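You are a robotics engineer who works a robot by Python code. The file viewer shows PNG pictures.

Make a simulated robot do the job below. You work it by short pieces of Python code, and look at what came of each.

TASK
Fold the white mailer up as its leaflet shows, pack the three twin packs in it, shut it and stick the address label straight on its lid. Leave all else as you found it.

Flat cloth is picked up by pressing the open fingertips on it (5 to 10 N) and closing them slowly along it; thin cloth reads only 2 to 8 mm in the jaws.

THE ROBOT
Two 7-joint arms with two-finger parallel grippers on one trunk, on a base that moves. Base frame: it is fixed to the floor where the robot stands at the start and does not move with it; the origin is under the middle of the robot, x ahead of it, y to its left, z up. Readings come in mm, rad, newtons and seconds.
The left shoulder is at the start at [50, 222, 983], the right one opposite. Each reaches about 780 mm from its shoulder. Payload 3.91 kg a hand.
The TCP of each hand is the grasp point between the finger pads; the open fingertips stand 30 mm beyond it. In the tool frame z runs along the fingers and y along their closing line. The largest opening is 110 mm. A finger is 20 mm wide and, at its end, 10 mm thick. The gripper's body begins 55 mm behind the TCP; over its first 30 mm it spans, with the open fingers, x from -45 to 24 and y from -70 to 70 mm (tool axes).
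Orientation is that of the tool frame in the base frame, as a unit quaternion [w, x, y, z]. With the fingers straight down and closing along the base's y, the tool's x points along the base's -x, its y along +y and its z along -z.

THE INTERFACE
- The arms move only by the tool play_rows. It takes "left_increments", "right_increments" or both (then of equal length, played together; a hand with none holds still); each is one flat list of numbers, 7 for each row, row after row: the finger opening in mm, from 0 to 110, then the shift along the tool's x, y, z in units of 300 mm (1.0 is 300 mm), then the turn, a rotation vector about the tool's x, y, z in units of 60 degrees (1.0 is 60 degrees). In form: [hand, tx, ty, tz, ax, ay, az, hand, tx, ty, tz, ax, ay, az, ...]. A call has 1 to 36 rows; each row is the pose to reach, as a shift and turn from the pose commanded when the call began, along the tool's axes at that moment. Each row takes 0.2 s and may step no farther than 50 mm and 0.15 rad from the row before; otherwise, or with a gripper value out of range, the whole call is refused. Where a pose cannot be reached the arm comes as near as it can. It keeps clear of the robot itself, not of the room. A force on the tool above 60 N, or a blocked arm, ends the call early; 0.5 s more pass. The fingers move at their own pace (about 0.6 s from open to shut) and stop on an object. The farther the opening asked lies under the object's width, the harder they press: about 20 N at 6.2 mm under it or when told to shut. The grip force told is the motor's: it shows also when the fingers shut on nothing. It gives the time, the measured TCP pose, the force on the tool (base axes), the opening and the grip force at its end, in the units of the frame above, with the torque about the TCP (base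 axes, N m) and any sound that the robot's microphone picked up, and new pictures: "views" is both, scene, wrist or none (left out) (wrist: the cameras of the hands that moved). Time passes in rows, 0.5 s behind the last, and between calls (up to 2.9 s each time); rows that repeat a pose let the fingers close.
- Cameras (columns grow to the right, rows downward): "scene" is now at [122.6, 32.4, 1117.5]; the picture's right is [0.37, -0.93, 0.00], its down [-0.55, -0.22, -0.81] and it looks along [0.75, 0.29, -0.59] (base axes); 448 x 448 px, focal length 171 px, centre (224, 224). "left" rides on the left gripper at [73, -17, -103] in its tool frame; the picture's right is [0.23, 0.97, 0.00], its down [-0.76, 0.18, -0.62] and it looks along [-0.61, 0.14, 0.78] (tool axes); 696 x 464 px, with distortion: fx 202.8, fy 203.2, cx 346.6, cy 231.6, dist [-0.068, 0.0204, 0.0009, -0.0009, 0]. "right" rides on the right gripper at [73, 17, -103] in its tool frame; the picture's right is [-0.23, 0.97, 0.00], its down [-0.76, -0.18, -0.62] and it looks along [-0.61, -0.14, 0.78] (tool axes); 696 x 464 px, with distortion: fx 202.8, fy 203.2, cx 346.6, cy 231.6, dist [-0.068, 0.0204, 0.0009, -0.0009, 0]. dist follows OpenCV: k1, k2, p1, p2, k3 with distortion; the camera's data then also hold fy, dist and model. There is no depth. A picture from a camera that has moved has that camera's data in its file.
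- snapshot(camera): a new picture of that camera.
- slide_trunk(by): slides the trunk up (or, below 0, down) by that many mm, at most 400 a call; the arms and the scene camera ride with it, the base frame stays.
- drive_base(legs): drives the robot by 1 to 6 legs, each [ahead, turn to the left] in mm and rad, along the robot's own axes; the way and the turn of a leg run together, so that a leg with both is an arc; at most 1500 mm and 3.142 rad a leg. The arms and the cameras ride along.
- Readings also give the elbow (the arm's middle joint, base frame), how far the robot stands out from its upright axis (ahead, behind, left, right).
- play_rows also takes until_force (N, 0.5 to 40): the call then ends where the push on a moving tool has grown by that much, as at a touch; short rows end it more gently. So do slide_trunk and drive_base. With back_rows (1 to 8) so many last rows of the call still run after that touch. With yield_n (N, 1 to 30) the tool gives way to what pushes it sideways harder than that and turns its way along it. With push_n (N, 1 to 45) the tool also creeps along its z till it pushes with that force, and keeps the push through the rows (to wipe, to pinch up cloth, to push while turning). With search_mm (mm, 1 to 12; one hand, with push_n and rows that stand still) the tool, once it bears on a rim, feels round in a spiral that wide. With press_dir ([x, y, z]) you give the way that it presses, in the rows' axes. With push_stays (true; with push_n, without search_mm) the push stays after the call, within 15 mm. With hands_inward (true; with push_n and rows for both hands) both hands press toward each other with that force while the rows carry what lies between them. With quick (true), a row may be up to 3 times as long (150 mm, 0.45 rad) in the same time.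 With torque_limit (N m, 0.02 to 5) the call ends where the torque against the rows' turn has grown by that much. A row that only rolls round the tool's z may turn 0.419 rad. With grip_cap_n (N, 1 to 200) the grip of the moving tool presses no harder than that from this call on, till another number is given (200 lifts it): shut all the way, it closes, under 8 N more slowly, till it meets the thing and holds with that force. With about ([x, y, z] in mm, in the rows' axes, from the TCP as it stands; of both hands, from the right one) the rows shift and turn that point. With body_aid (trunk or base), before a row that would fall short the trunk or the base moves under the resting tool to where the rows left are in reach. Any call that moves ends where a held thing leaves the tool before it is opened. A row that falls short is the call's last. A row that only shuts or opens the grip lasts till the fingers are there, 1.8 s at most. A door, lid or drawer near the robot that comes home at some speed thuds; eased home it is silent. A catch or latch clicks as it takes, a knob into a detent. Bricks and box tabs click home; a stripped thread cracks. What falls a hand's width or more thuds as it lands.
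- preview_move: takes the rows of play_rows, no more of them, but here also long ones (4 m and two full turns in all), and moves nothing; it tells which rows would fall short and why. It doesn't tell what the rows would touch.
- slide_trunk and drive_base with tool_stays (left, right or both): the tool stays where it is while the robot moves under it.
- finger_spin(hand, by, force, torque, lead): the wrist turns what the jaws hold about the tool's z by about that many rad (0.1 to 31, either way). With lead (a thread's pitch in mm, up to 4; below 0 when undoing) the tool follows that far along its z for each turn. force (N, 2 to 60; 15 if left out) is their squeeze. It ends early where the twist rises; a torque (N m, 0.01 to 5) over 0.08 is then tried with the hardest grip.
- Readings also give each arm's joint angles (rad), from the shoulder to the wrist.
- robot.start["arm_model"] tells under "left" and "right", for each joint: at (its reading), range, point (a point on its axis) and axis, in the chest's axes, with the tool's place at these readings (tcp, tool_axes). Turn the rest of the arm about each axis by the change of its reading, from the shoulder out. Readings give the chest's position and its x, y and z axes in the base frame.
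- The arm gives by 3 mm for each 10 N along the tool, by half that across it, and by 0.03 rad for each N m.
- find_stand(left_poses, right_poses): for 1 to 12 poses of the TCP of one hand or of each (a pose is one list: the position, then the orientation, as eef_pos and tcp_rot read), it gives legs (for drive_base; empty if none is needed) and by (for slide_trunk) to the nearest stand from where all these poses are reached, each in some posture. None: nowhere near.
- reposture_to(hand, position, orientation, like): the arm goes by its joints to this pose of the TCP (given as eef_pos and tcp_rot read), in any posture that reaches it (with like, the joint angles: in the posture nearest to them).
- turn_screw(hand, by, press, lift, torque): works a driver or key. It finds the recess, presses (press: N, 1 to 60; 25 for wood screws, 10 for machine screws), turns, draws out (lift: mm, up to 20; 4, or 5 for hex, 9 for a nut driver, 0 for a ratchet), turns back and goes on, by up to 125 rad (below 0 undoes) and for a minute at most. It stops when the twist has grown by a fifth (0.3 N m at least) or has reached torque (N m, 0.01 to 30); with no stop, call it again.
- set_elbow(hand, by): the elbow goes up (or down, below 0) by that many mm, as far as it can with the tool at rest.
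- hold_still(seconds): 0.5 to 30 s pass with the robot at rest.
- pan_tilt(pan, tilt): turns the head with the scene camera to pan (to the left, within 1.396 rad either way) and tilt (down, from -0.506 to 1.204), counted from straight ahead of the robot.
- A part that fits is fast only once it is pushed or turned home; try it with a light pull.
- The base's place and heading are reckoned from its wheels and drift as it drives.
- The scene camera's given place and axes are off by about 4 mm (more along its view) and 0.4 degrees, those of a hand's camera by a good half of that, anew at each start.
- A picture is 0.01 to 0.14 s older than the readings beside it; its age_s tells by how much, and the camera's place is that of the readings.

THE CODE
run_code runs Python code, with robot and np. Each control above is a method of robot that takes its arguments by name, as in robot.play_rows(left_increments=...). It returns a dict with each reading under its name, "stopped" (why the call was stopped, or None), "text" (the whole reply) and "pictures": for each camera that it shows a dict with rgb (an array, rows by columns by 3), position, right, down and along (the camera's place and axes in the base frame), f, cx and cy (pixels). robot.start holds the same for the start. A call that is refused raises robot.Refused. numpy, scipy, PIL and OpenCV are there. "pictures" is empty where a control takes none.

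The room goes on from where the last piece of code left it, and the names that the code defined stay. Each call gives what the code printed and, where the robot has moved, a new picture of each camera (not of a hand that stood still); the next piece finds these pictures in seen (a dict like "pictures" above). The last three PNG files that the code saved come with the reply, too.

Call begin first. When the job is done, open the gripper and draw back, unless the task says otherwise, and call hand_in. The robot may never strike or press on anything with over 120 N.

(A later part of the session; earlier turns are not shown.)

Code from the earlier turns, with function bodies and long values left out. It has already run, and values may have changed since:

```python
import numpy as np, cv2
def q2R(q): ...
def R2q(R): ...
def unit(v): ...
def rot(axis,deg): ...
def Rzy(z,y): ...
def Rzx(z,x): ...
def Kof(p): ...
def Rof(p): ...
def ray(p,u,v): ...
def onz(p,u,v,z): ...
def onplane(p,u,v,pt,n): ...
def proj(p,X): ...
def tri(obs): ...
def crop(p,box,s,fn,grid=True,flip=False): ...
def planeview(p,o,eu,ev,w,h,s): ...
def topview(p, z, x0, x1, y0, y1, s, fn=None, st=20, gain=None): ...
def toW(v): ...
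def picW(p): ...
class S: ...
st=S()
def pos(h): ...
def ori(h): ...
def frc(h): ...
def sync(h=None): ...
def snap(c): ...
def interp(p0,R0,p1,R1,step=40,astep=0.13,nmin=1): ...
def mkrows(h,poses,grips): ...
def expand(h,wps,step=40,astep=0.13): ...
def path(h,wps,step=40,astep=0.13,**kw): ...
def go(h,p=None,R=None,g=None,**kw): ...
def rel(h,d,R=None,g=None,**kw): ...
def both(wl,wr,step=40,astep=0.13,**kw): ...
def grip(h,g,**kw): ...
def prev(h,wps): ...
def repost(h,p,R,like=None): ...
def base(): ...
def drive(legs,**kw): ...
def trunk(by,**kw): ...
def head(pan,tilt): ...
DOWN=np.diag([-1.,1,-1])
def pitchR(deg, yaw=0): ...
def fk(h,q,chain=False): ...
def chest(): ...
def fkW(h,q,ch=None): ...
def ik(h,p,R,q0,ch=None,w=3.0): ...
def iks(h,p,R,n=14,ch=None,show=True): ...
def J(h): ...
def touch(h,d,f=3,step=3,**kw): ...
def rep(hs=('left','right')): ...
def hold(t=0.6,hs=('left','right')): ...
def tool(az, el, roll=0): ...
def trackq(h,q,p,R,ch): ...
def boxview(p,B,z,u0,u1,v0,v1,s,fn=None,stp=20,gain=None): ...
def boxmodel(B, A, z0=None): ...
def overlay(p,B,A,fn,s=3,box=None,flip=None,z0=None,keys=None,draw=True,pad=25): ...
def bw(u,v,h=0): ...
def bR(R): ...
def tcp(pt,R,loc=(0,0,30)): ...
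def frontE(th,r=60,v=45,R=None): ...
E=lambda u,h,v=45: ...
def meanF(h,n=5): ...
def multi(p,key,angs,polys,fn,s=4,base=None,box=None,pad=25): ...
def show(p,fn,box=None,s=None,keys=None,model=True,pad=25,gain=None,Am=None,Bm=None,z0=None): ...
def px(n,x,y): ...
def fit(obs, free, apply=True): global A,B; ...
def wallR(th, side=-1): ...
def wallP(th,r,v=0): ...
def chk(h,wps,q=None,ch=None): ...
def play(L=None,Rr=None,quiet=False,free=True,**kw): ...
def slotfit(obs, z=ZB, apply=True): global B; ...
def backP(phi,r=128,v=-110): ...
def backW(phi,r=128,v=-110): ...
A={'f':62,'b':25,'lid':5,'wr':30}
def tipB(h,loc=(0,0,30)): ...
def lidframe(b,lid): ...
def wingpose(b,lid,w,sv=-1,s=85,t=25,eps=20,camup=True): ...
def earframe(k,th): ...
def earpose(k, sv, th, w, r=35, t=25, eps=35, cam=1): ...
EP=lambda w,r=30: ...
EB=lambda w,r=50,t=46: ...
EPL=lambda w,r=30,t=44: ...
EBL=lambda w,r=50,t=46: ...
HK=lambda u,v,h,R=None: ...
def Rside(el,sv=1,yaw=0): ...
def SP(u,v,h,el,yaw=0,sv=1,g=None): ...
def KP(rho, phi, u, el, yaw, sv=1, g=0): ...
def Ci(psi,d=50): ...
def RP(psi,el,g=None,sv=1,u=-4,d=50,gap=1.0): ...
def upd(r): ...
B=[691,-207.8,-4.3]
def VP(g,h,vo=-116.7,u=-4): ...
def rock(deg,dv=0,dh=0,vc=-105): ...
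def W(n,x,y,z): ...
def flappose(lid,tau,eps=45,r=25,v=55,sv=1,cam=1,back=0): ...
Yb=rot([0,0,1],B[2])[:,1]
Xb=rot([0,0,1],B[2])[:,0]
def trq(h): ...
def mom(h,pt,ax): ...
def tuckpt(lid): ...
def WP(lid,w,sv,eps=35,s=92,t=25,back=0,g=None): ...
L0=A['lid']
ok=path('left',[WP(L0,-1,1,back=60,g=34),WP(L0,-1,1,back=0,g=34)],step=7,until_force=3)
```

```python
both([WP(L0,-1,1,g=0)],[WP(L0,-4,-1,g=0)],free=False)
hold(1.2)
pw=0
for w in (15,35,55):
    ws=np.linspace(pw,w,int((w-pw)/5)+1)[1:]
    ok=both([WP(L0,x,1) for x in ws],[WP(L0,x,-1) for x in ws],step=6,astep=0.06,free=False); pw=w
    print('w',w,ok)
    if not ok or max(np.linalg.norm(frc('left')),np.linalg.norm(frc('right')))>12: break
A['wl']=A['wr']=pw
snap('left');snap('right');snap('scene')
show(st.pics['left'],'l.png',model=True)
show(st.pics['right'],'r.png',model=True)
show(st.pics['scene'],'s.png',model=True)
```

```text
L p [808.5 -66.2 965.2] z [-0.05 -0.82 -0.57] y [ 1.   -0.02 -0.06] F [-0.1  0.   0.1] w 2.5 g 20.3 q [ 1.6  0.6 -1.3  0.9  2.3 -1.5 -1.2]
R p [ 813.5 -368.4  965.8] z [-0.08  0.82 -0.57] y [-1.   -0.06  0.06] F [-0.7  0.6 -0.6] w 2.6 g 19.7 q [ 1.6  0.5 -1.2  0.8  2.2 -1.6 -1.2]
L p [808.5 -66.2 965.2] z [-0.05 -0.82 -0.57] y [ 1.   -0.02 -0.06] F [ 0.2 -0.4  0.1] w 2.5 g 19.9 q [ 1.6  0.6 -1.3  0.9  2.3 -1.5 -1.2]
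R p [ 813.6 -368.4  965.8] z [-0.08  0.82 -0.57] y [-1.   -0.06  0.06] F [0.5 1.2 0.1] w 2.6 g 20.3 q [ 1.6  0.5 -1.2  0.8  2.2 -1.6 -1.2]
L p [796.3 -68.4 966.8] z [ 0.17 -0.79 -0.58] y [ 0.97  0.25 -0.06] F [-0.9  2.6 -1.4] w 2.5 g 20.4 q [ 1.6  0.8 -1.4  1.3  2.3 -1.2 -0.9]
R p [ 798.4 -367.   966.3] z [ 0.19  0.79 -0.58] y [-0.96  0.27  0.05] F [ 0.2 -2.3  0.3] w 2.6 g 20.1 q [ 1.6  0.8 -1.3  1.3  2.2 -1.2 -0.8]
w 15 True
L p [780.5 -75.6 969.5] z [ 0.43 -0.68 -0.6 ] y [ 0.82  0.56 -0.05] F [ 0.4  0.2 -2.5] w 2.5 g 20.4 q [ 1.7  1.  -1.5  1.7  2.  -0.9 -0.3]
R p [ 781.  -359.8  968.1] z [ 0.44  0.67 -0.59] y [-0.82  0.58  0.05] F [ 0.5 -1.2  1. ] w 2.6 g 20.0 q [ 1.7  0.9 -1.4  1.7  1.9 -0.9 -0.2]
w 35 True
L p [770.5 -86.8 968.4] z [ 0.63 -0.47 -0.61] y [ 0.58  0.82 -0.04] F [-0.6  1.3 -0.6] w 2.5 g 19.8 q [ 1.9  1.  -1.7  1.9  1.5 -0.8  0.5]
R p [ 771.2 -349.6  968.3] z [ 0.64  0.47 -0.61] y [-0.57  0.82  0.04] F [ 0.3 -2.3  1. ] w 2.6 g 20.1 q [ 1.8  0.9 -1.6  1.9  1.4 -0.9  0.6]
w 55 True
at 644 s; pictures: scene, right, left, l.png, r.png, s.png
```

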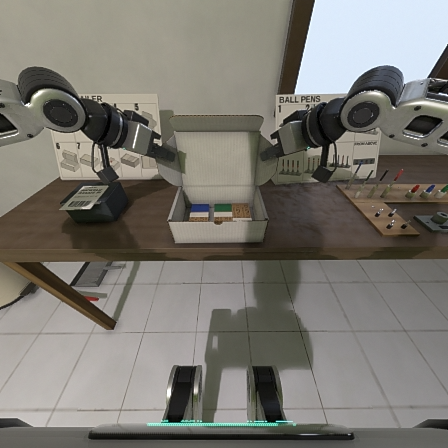

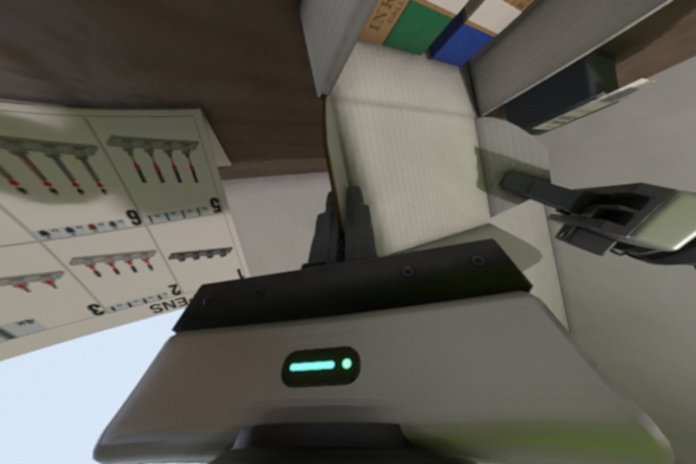

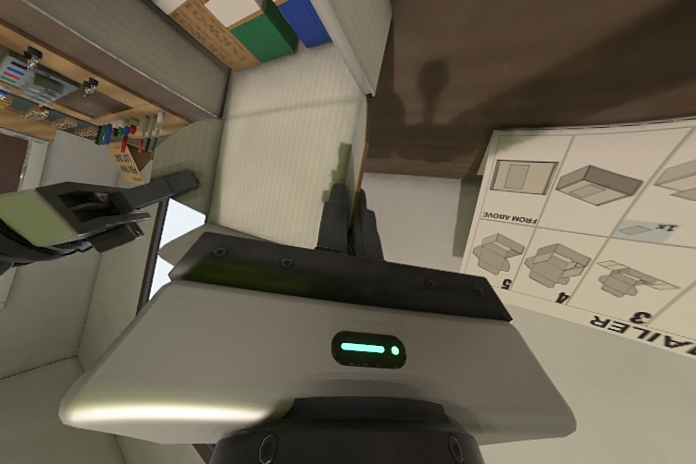

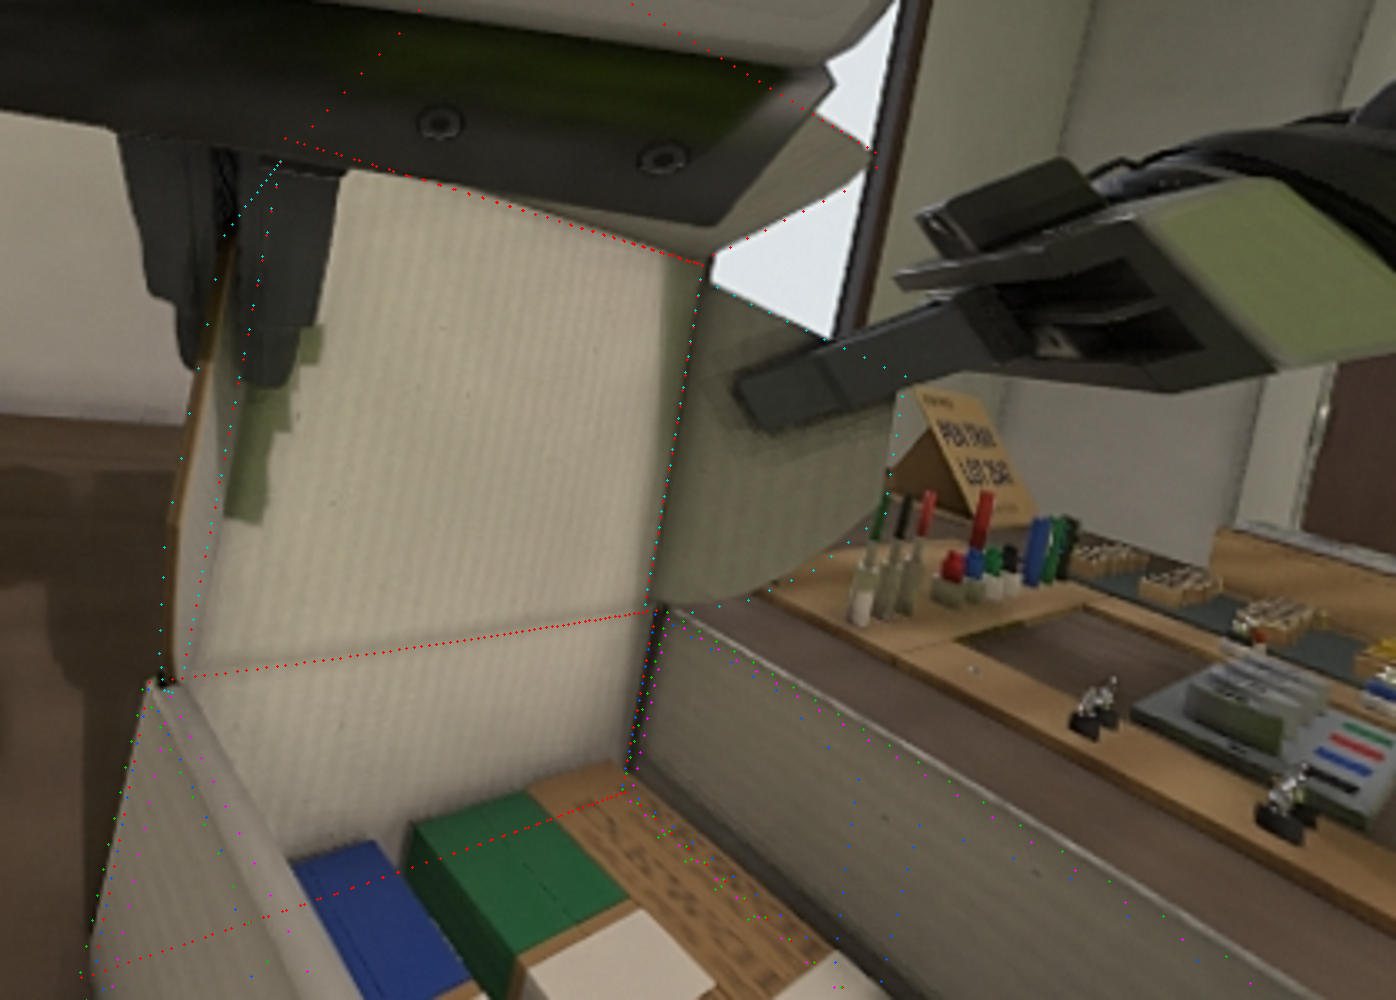

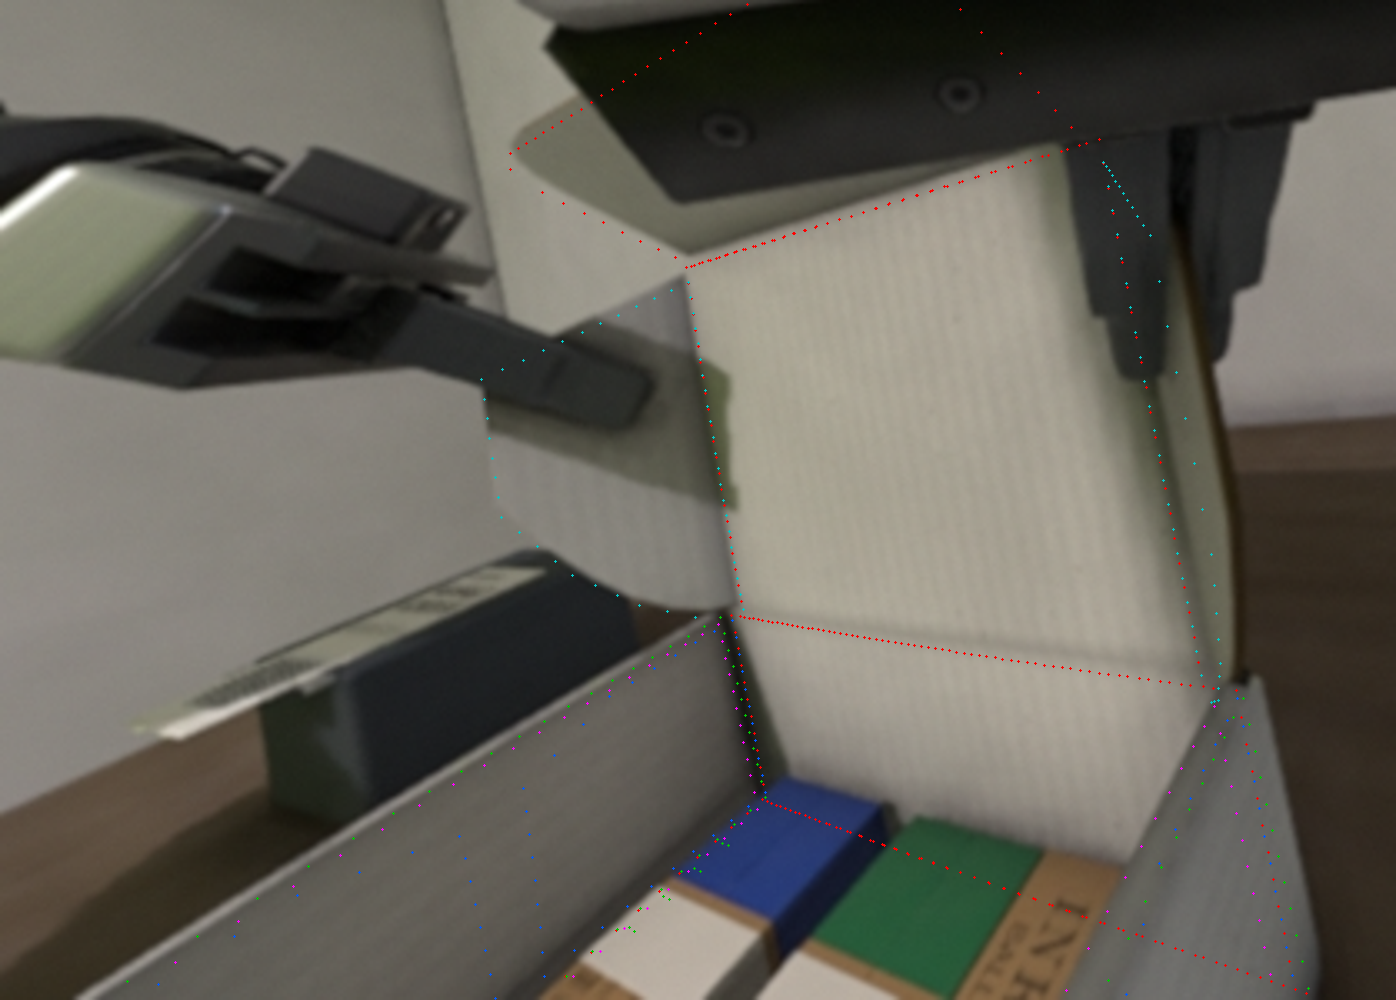

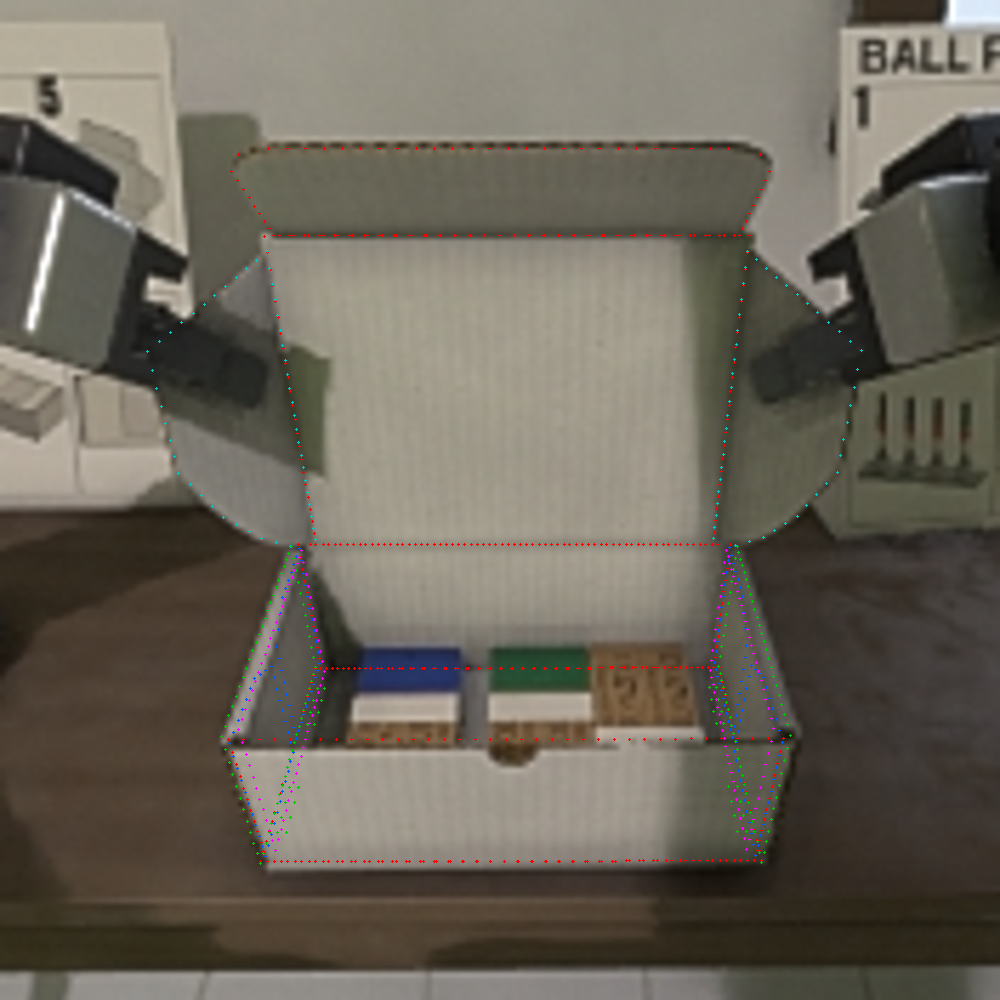

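```python
for w in (75,93):
    ws=np.linspace(pw,w,int((w-pw)/5)+1)[1:]
    ok=both([WP(L0,x,1) for x in ws],[WP(L0,x,-1) for x in ws],step=6,astep=0.06,free=False); pw=w
    print('w',w,ok)
    if not ok or max(np.linalg.norm(frc('left')),np.linalg.norm(frc('right')))>12: break
A['wl']=A['wr']=pw
snap('left');snap('right');snap('scene')
show(st.pics['left'],'l.png',model=True)
show(st.pics['right'],'r.png',model=True)
show(st.pics['scene'],'s.png',model=True)
```

```text
L p [ 760.8 -100.7  968.8] z [ 0.76 -0.21 -0.62] y [ 0.26  0.97 -0.02] F [-0.3  4.4 -1.6] w 2.5 g 20.3 q [ 2.   0.8 -1.7  2.   1.1 -1.1  1.1]
R p [ 762.3 -334.7  969.3] z [ 0.76  0.2  -0.62] y [-0.25  0.97  0.02] F [-0.3 -4.8  0.8] w 2.6 g 20.1 q [ 1.9  0.7 -1.6  2.   1.1 -1.2  1.2]
w 75 True
L p [ 760.7 -115.8  968.9] z [ 0.78  0.05 -0.62] y [-0.06  1.    0.  ] F [ 0.4  6.4 -0.7] w 2.5 g 20.1 q [ 2.   0.6 -1.7  2.   1.  -1.4  1.5]
R p [ 760.5 -317.6  969.3] z [ 0.78 -0.05 -0.62] y [ 0.07  1.   -0.  ] F [-0.7 -4.4  0.3] w 2.6 g 20.0 q [ 1.9  0.5 -1.6  1.9  1.  -1.5  1.5]
w 93 True
at 648 s; pictures: scene, right, left, l.png, r.png, s.png
```

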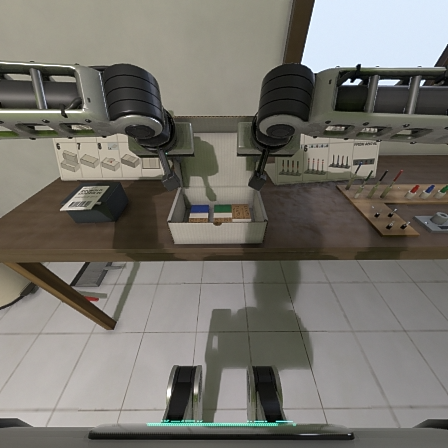

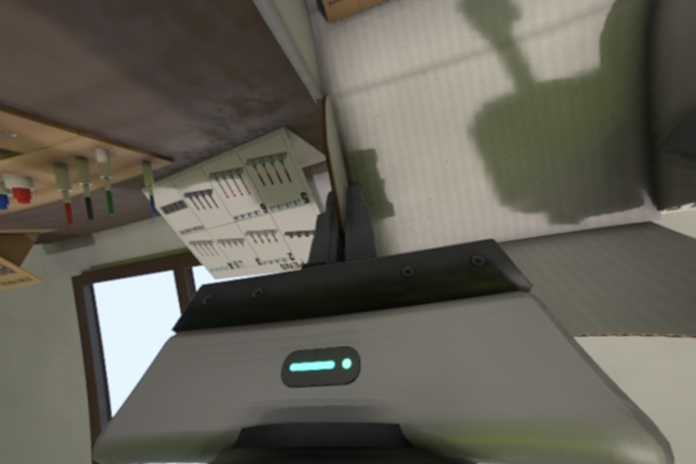

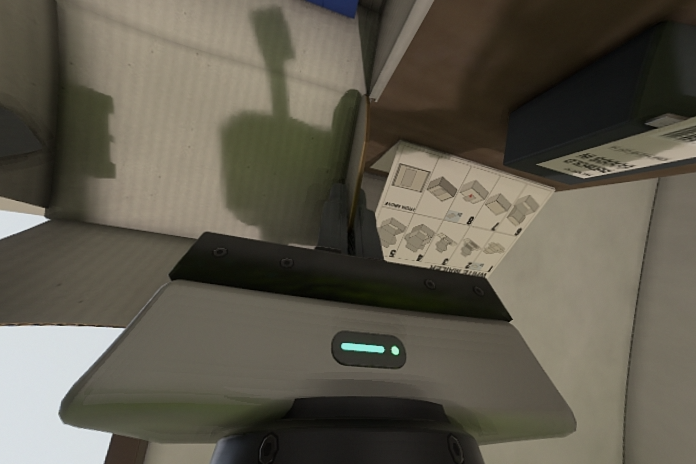

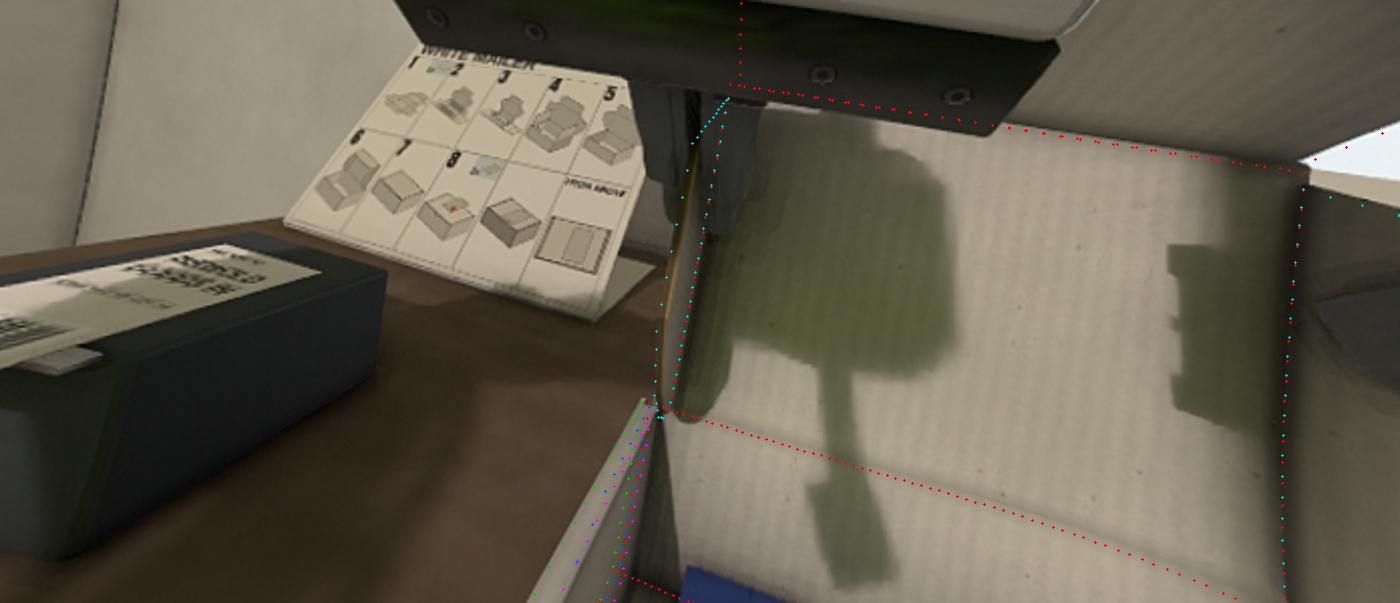

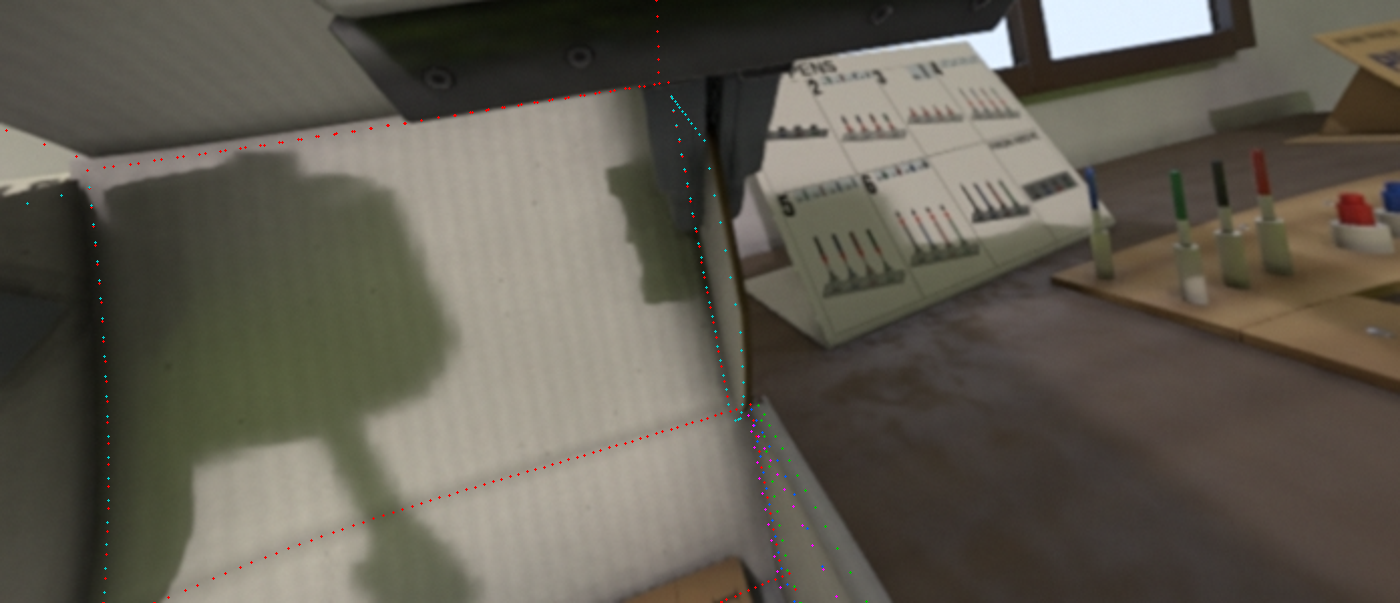

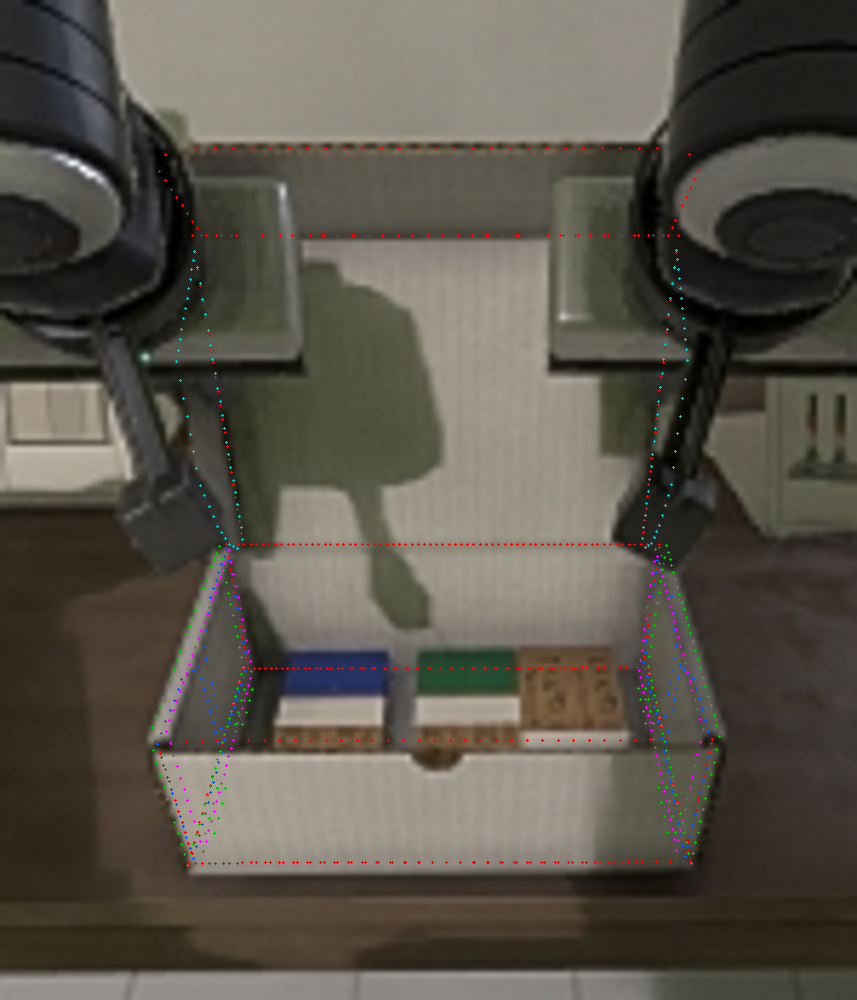

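```python
cl=(st.cmd['left'][0].copy(),st.cmd['left'][1].copy()); cr=(st.cmd['right'][0].copy(),st.cmd['right'][1].copy())
B[:]=[721.5,-216.8,-0.3]
hc=lidframe(A['b'],L0)[0]
def sw(c,da,off=(0,0,0)):
    Rr=rot(Yb,-da); return (hc+Rr@(c[0]-hc)+np.array(off,float),Rr@c[1])
print(sw(cl,40)[0],sw(cl,40)[1][:,2])
pa=0
for a in (10,20,30):
    aa=np.linspace(pa,a,5)[1:]
    ok=both([sw(cl,x) for x in aa],[sw(cr,x) for x in aa],step=4,astep=0.03,free=False); pa=a
    print('a',a,ok,'M',round(mom('left',hc,Yb)+mom('right',hc,Yb),2))
    if not ok or max(np.linalg.norm(frc('left')),np.linalg.norm(frc('right')))>14: break
A['lid']=L0+pa
snap('left');snap('right');snap('scene')
show(st.pics['left'],'l.png',model=True)
show(st.pics['right'],'r.png',model=True)
show(st.pics['scene'],'s.png',model=True)
```

```text
[ 697.298 -116.94   918.764] [0.999 0.038 0.027]
L p [ 741.8 -116.   960.9] z [ 0.88  0.05 -0.47] y [-0.06  1.   -0.  ] F [ 1.   5.7 -0.4] w 2.5 g 20.5 q [ 2.   0.7 -1.8  2.2  0.8 -1.4  1.7]
R p [ 744.4 -317.5  961. ] z [ 0.88 -0.06 -0.47] y [0.07 1.   0.01] F [-0.4 -4.9 -0.6] w 2.6 g 19.8 q [ 1.9  0.5 -1.7  2.1  0.7 -1.5  1.7]
a 10 True M 0.05
   **  heard: click, click
L p [ 723.9 -115.9  950.2] z [ 0.95  0.05 -0.32] y [-0.06  1.   -0.02] F [ 0.4  4.5 -0.9] w 2.5 g 20.2 q [ 1.9  0.6 -1.9  2.3  0.5 -1.5  1.8]
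R p [ 725.4 -319.5  950.6] z [ 0.95 -0.06 -0.32] y [0.07 1.   0.02] F [ 0.1 -4.2  0. ] w 2.6 g 19.1 q [ 1.8  0.5 -1.8  2.2  0.5 -1.6  1.8]
   >> heard: click, click
a 20 True M 0.15
L p [ 709.4 -115.9  935.5] z [ 0.99  0.05 -0.15] y [-0.05  1.   -0.03] F [-0.9  3.8 -1.9] w 2.5 g 20.0 q [ 1.9  0.6 -2.   2.3  0.2 -1.7  2. ]
R p [ 709.2 -318.4  934.9] z [ 0.99 -0.06 -0.15] y [0.06 1.   0.03] F [ 0.6 -4.4  0.7] w 2.6 g 20.1 q [ 1.8  0.5 -1.9  2.3  0.2 -1.7  1.9]
a 30 True M 0.03
at 654 s; pictures: scene, right, left, l.png, r.png, s.png
```

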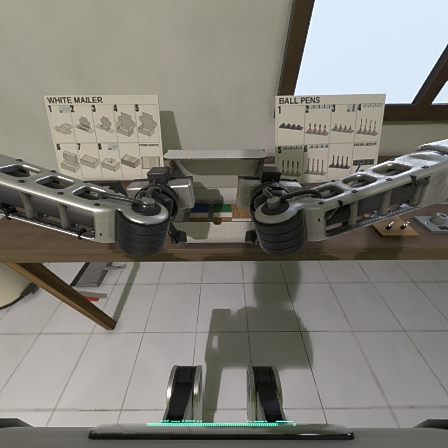

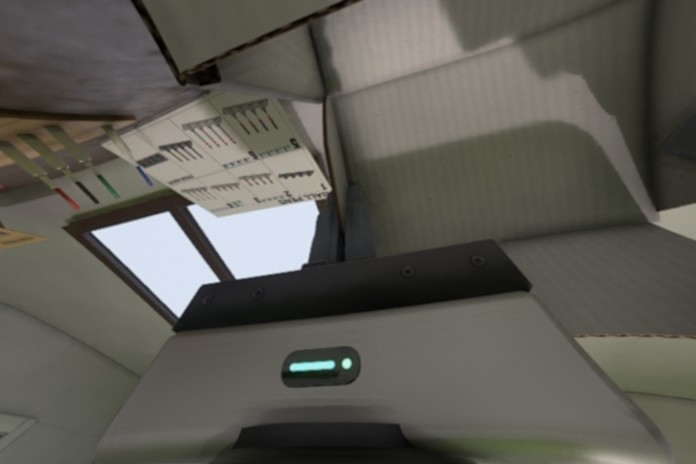

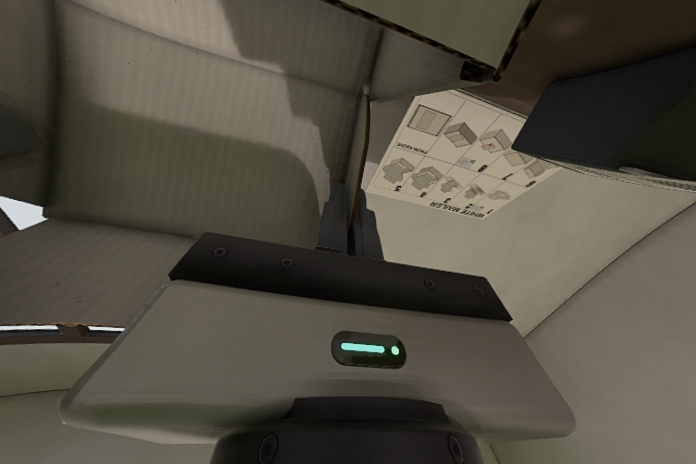

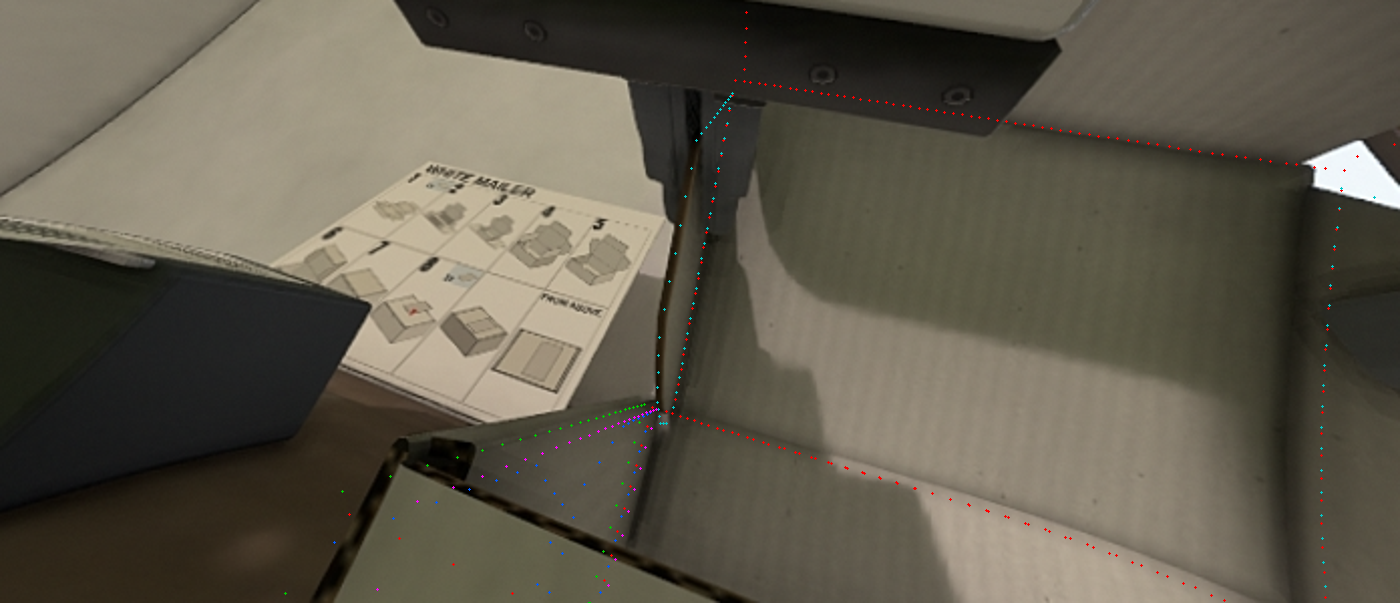

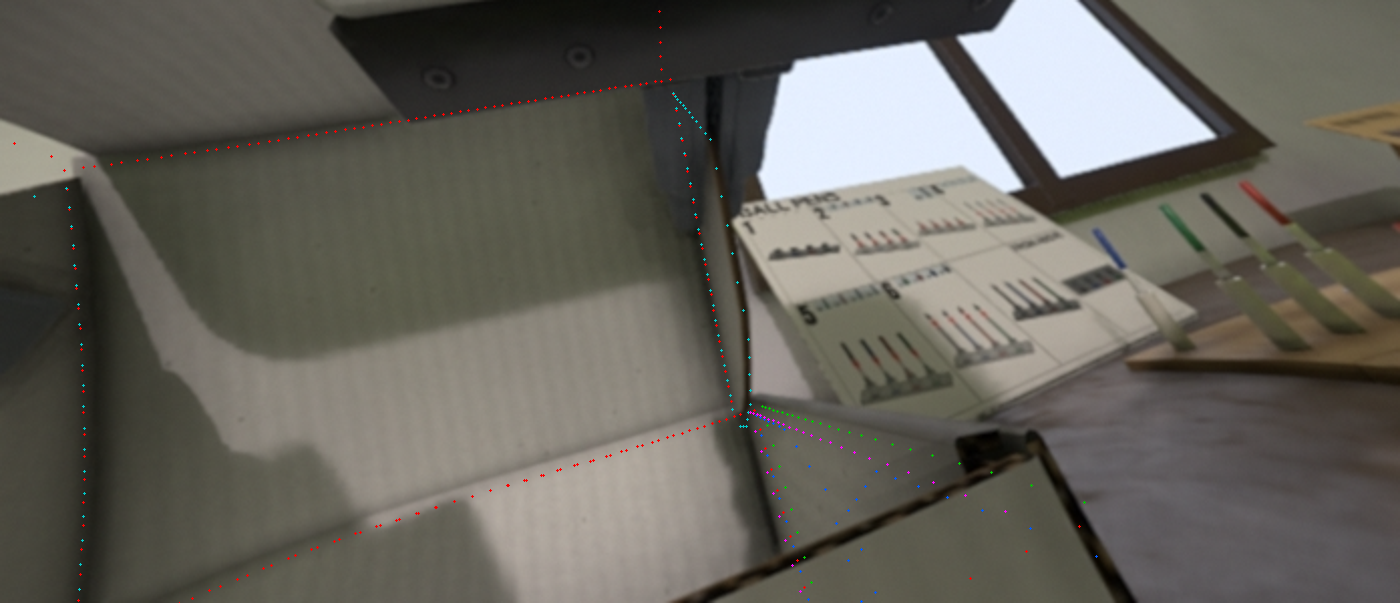

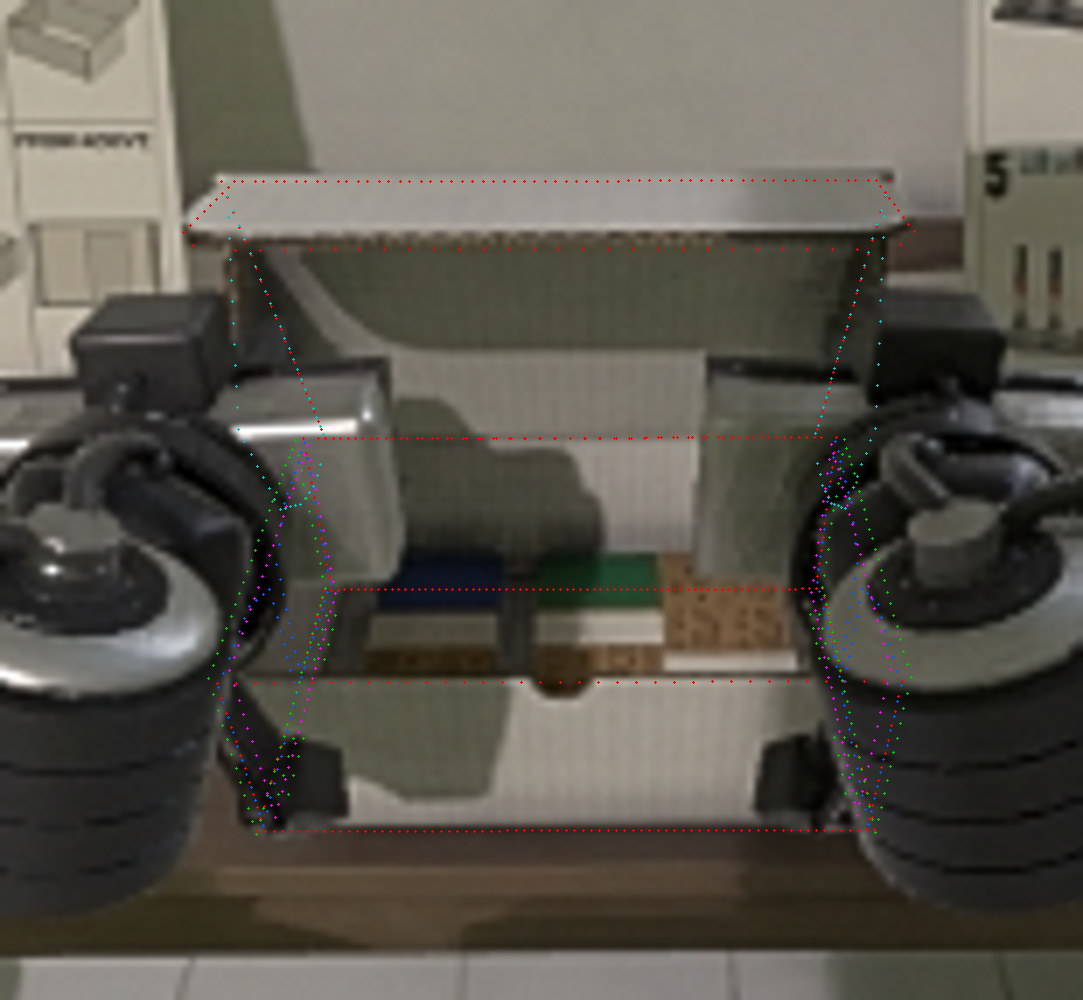

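```python
for a in (36,42,48):
    aa=np.linspace(pa,a,4)[1:]
    ok=both([sw(cl,x) for x in aa],[sw(cr,x) for x in aa],step=4,astep=0.03,free=False); pa=a
    print('a',a,ok,'M',round(mom('left',hc,Yb)+mom('right',hc,Yb),2))
    if not ok or max(np.linalg.norm(frc('left')),np.linalg.norm(frc('right')))>14: break
A['lid']=L0+pa
hold(1.5)
snap('left');snap('right');snap('scene')
show(st.pics['left'],'l.png',model=True)
show(st.pics['right'],'r.png',model=True)
show(st.pics['scene'],'s.png',model=True)
```

```text
L p [ 702.2 -116.6  927.2] z [ 1.    0.05 -0.05] y [-0.05  1.   -0.03] F [ 1.5  7.  -0.8] w 2.5 g 20.2 q [ 1.8  0.6 -2.1  2.4  0.  -1.8  2. ]
R p [ 703.4 -318.1  927.2] z [ 1.   -0.06 -0.04] y [0.06 1.   0.04] F [ 0.6 -5.2  2.2] w 2.6 g 20.2 q [ 1.8  0.5 -2.   2.3  0.1 -1.8  2. ]
a 36 True M 0.32
L p [ 695.4 -116.9  915.7] z [1.   0.05 0.06] y [-0.05  1.   -0.04] F [ 0.9  5.  -0.7] w 2.5 g 20.4 q [ 1.8  0.5 -2.1  2.3 -0.1 -1.9  2.1]
R p [ 696.3 -319.1  915. ] z [ 1.   -0.05  0.06] y [0.05 1.   0.04] F [ 0.  -5.   2.1] w 2.6 g 20.1 q [ 1.7  0.4 -2.1  2.3 -0.1 -1.9  2. ]
a 42 True M 0.31
L p [ 690.2 -115.4  904.7] z [0.99 0.05 0.16] y [-0.04  1.   -0.04] F [ 0.9  5.2 -1.4] w 2.5 g 19.4 q [ 1.6  0.6 -2.1  2.3 -0.4 -1.9  2. ]
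R p [ 690.5 -318.2  903.7] z [ 0.98 -0.06  0.16] y [0.05 1.   0.05] F [-0.7 -5.2  1.4] w 2.6 g 19.7 q [ 1.6  0.4 -2.1  2.3 -0.3 -2.   2. ]
a 48 True M 0.2
L p [ 690.3 -115.4  904.6] z [0.99 0.05 0.16] y [-0.04  1.   -0.04] F [ 0.5  4.6 -1.4] w 2.5 g 19.7 q [ 1.6  0.6 -2.1  2.3 -0.4 -1.9  2. ]
R p [ 690.6 -318.2  903.5] z [ 0.98 -0.06  0.17] y [0.05 1.   0.05] F [-0.5 -5.6  0.7] w 2.6 g 20.3 q [ 1.6  0.4 -2.1  2.3 -0.3 -2.   2. ]
at 660 s; pictures: scene, right, left, l.png, r.png, s.png
```

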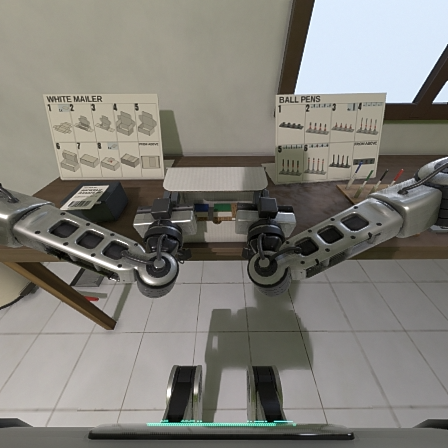

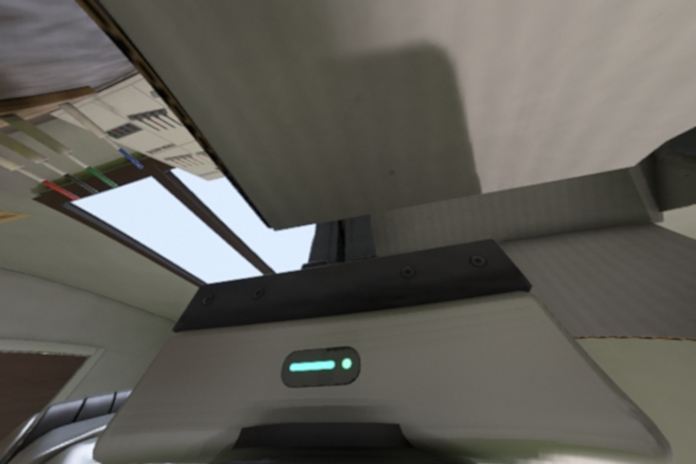

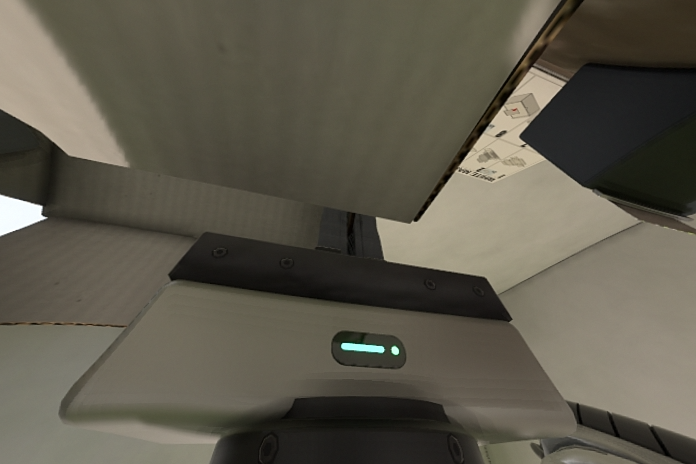

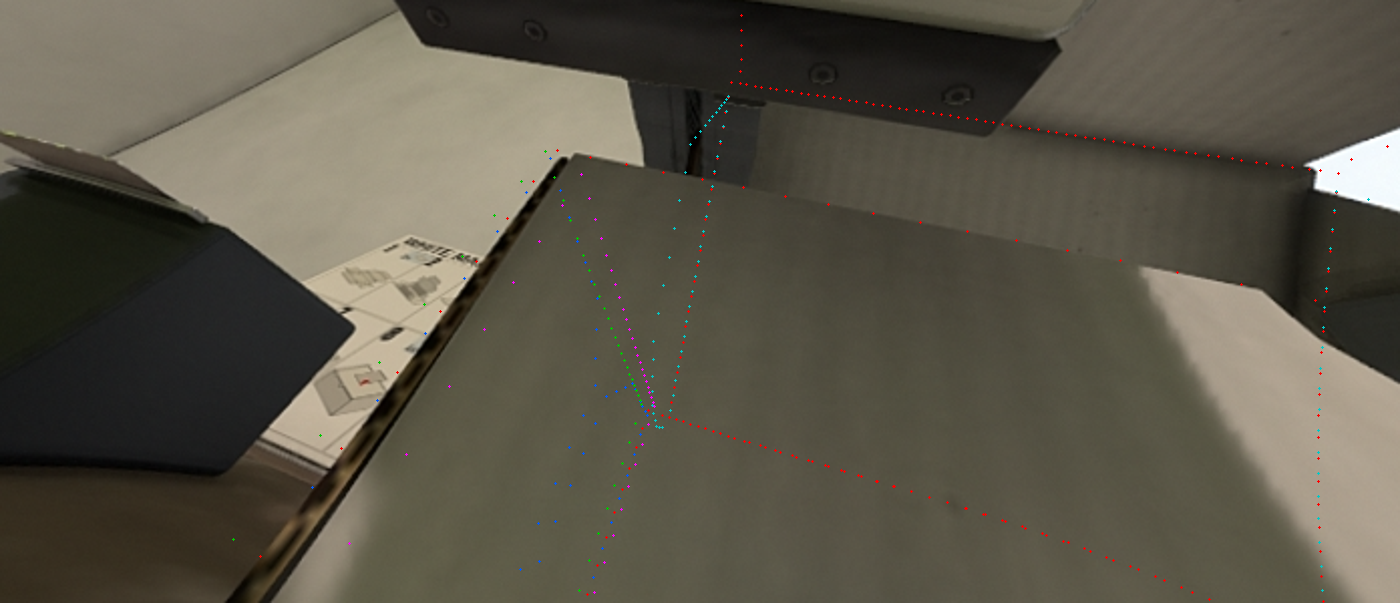

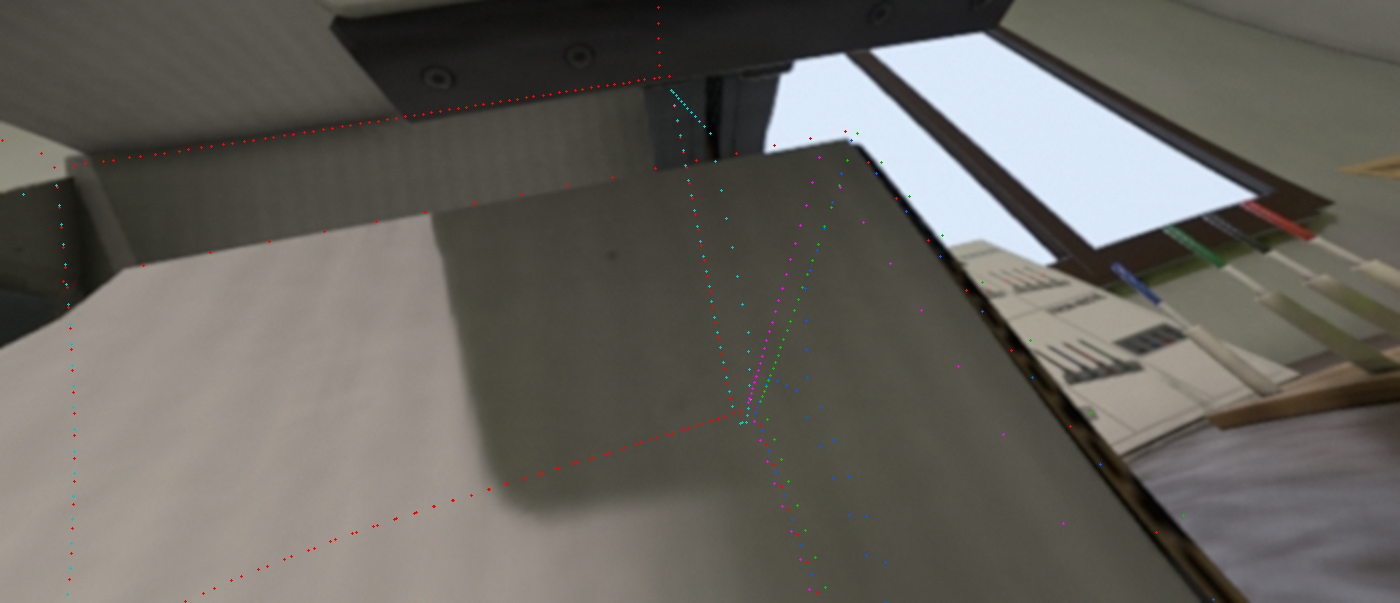

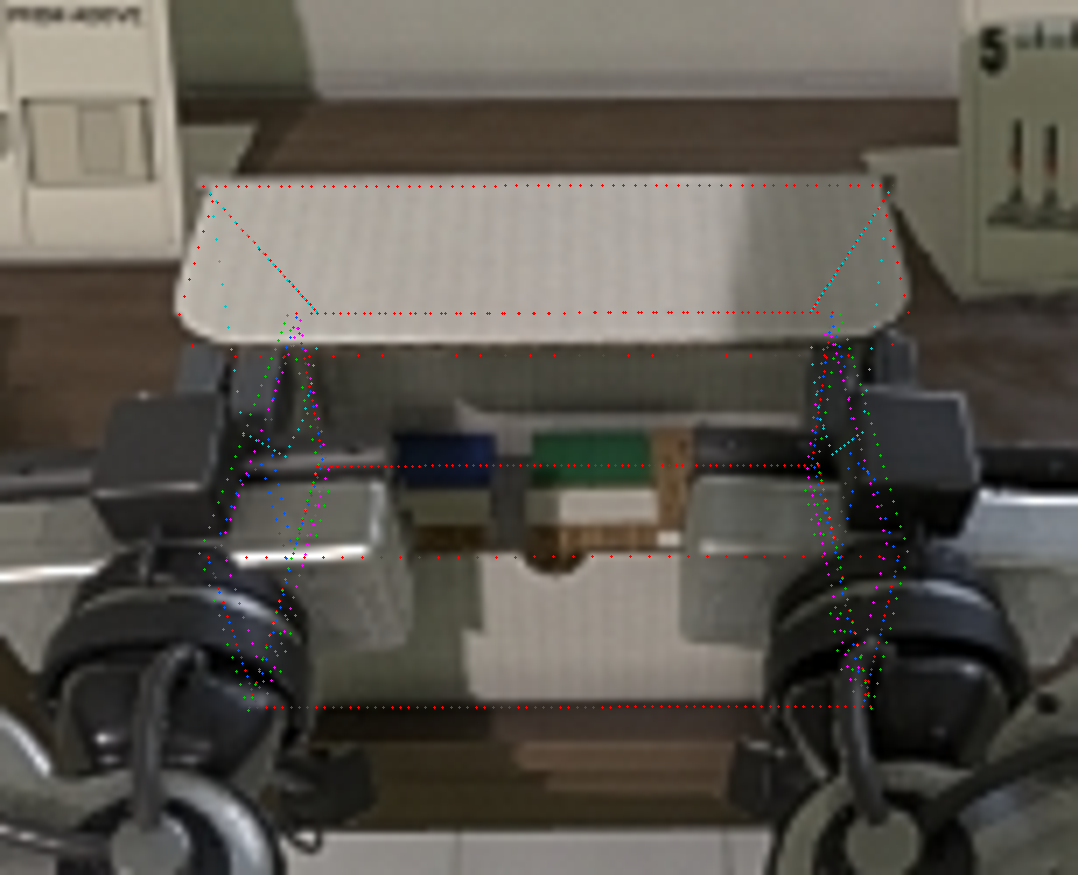

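```python
prev('left',[sw(cl,x) for x in (50,53)]); prev('right',[sw(cr,x) for x in (50,53)])
def corner(al,tau):
    c=lidframe(A['b'],0)[0]; a=np.radians(al); f=np.radians(al-tau)
    Z=np.array([0,0,1.]); d=-Xb*np.cos(a)+Z*np.sin(a); n=Xb*np.sin(a)+Z*np.cos(a)
    fd=-Xb*np.cos(f)+Z*np.sin(f); fn=Xb*np.sin(f)+Z*np.cos(f)
    return c+142*d,d,n,fd,fn
def STR(al,tau,a=40,r=45,v=-50,th=1.7,lift=0,extra=0):
    k,d,n,fd,fn=corner(al,tau)
    P1=k-d*a+n*th+Yb*v; P2=k+fd*r+fn*th+Yb*v
    y=unit(P1-P2); z=np.cross(Yb,y); R=np.column_stack([Yb,y,z])
    return (tcp((P1+P2)/2,R)-z*lift,R,float(np.linalg.norm(P1-P2)+extra))
for al,tau,a,r in ((42,57,30,48),(40,70,34,48),(36,85,38,48),(32,100,40,46),(28,104,40,44),(22,104,40,36)):
    p,R,g=STR(al,tau,a,r); print(al,tau,p.round(0),R[:,2].round(2),R[:,0].round(2),round(g,1),np.linalg.det(R).round(2))
p,R=sw(cl,53); pb=p-R[:,2]*58
prev('left',[(p,R),(pb,R)]); prev('left',[(p,R),(pb,R),(pb+[0,50,0],R),(pb+[20,70,60],pitchR(20)),(pb+[30,70,120],pitchR(60)),([680,-100,1030],DOWN)])
```

```text
every row is in reach
every row is in reach
42 57 [ 684. -267.  967.] [-0.11  0.   -0.99] [0.01 1.   0.  ] 70.7 1.0
40 70 [ 680. -267.  957.] [ 0.03 -0.   -1.  ] [0.01 1.   0.  ] 69.6 1.0
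36 85 [ 676. -267.  942.] [ 0.21 -0.   -0.98] [0.01 1.   0.  ] 66.0 1.0
32 100 [ 674. -267.  929.] [ 0.38 -0.   -0.92] [0.01 1.   0.  ] 58.1 1.0
28 104 [ 670. -267.  921.] [ 0.46 -0.   -0.89] [0.01 1.   0.  ] 54.5 1.0
22 104 [ 668. -267.  913.] [ 0.44 -0.   -0.9 ] [0.01 1.   0.  ] 49.6 1.0
every row is in reach
left hand would fall short: row 4, 5, 6 (row 4: joint 4 at its end (1 is at the shoulder); short by 58.0 mm and 0.541 rad; another posture of the arm reaches the last pose; with body_aid the robot looks for a place from which the rows are in reach)
at 660 s; pictures: scene
```

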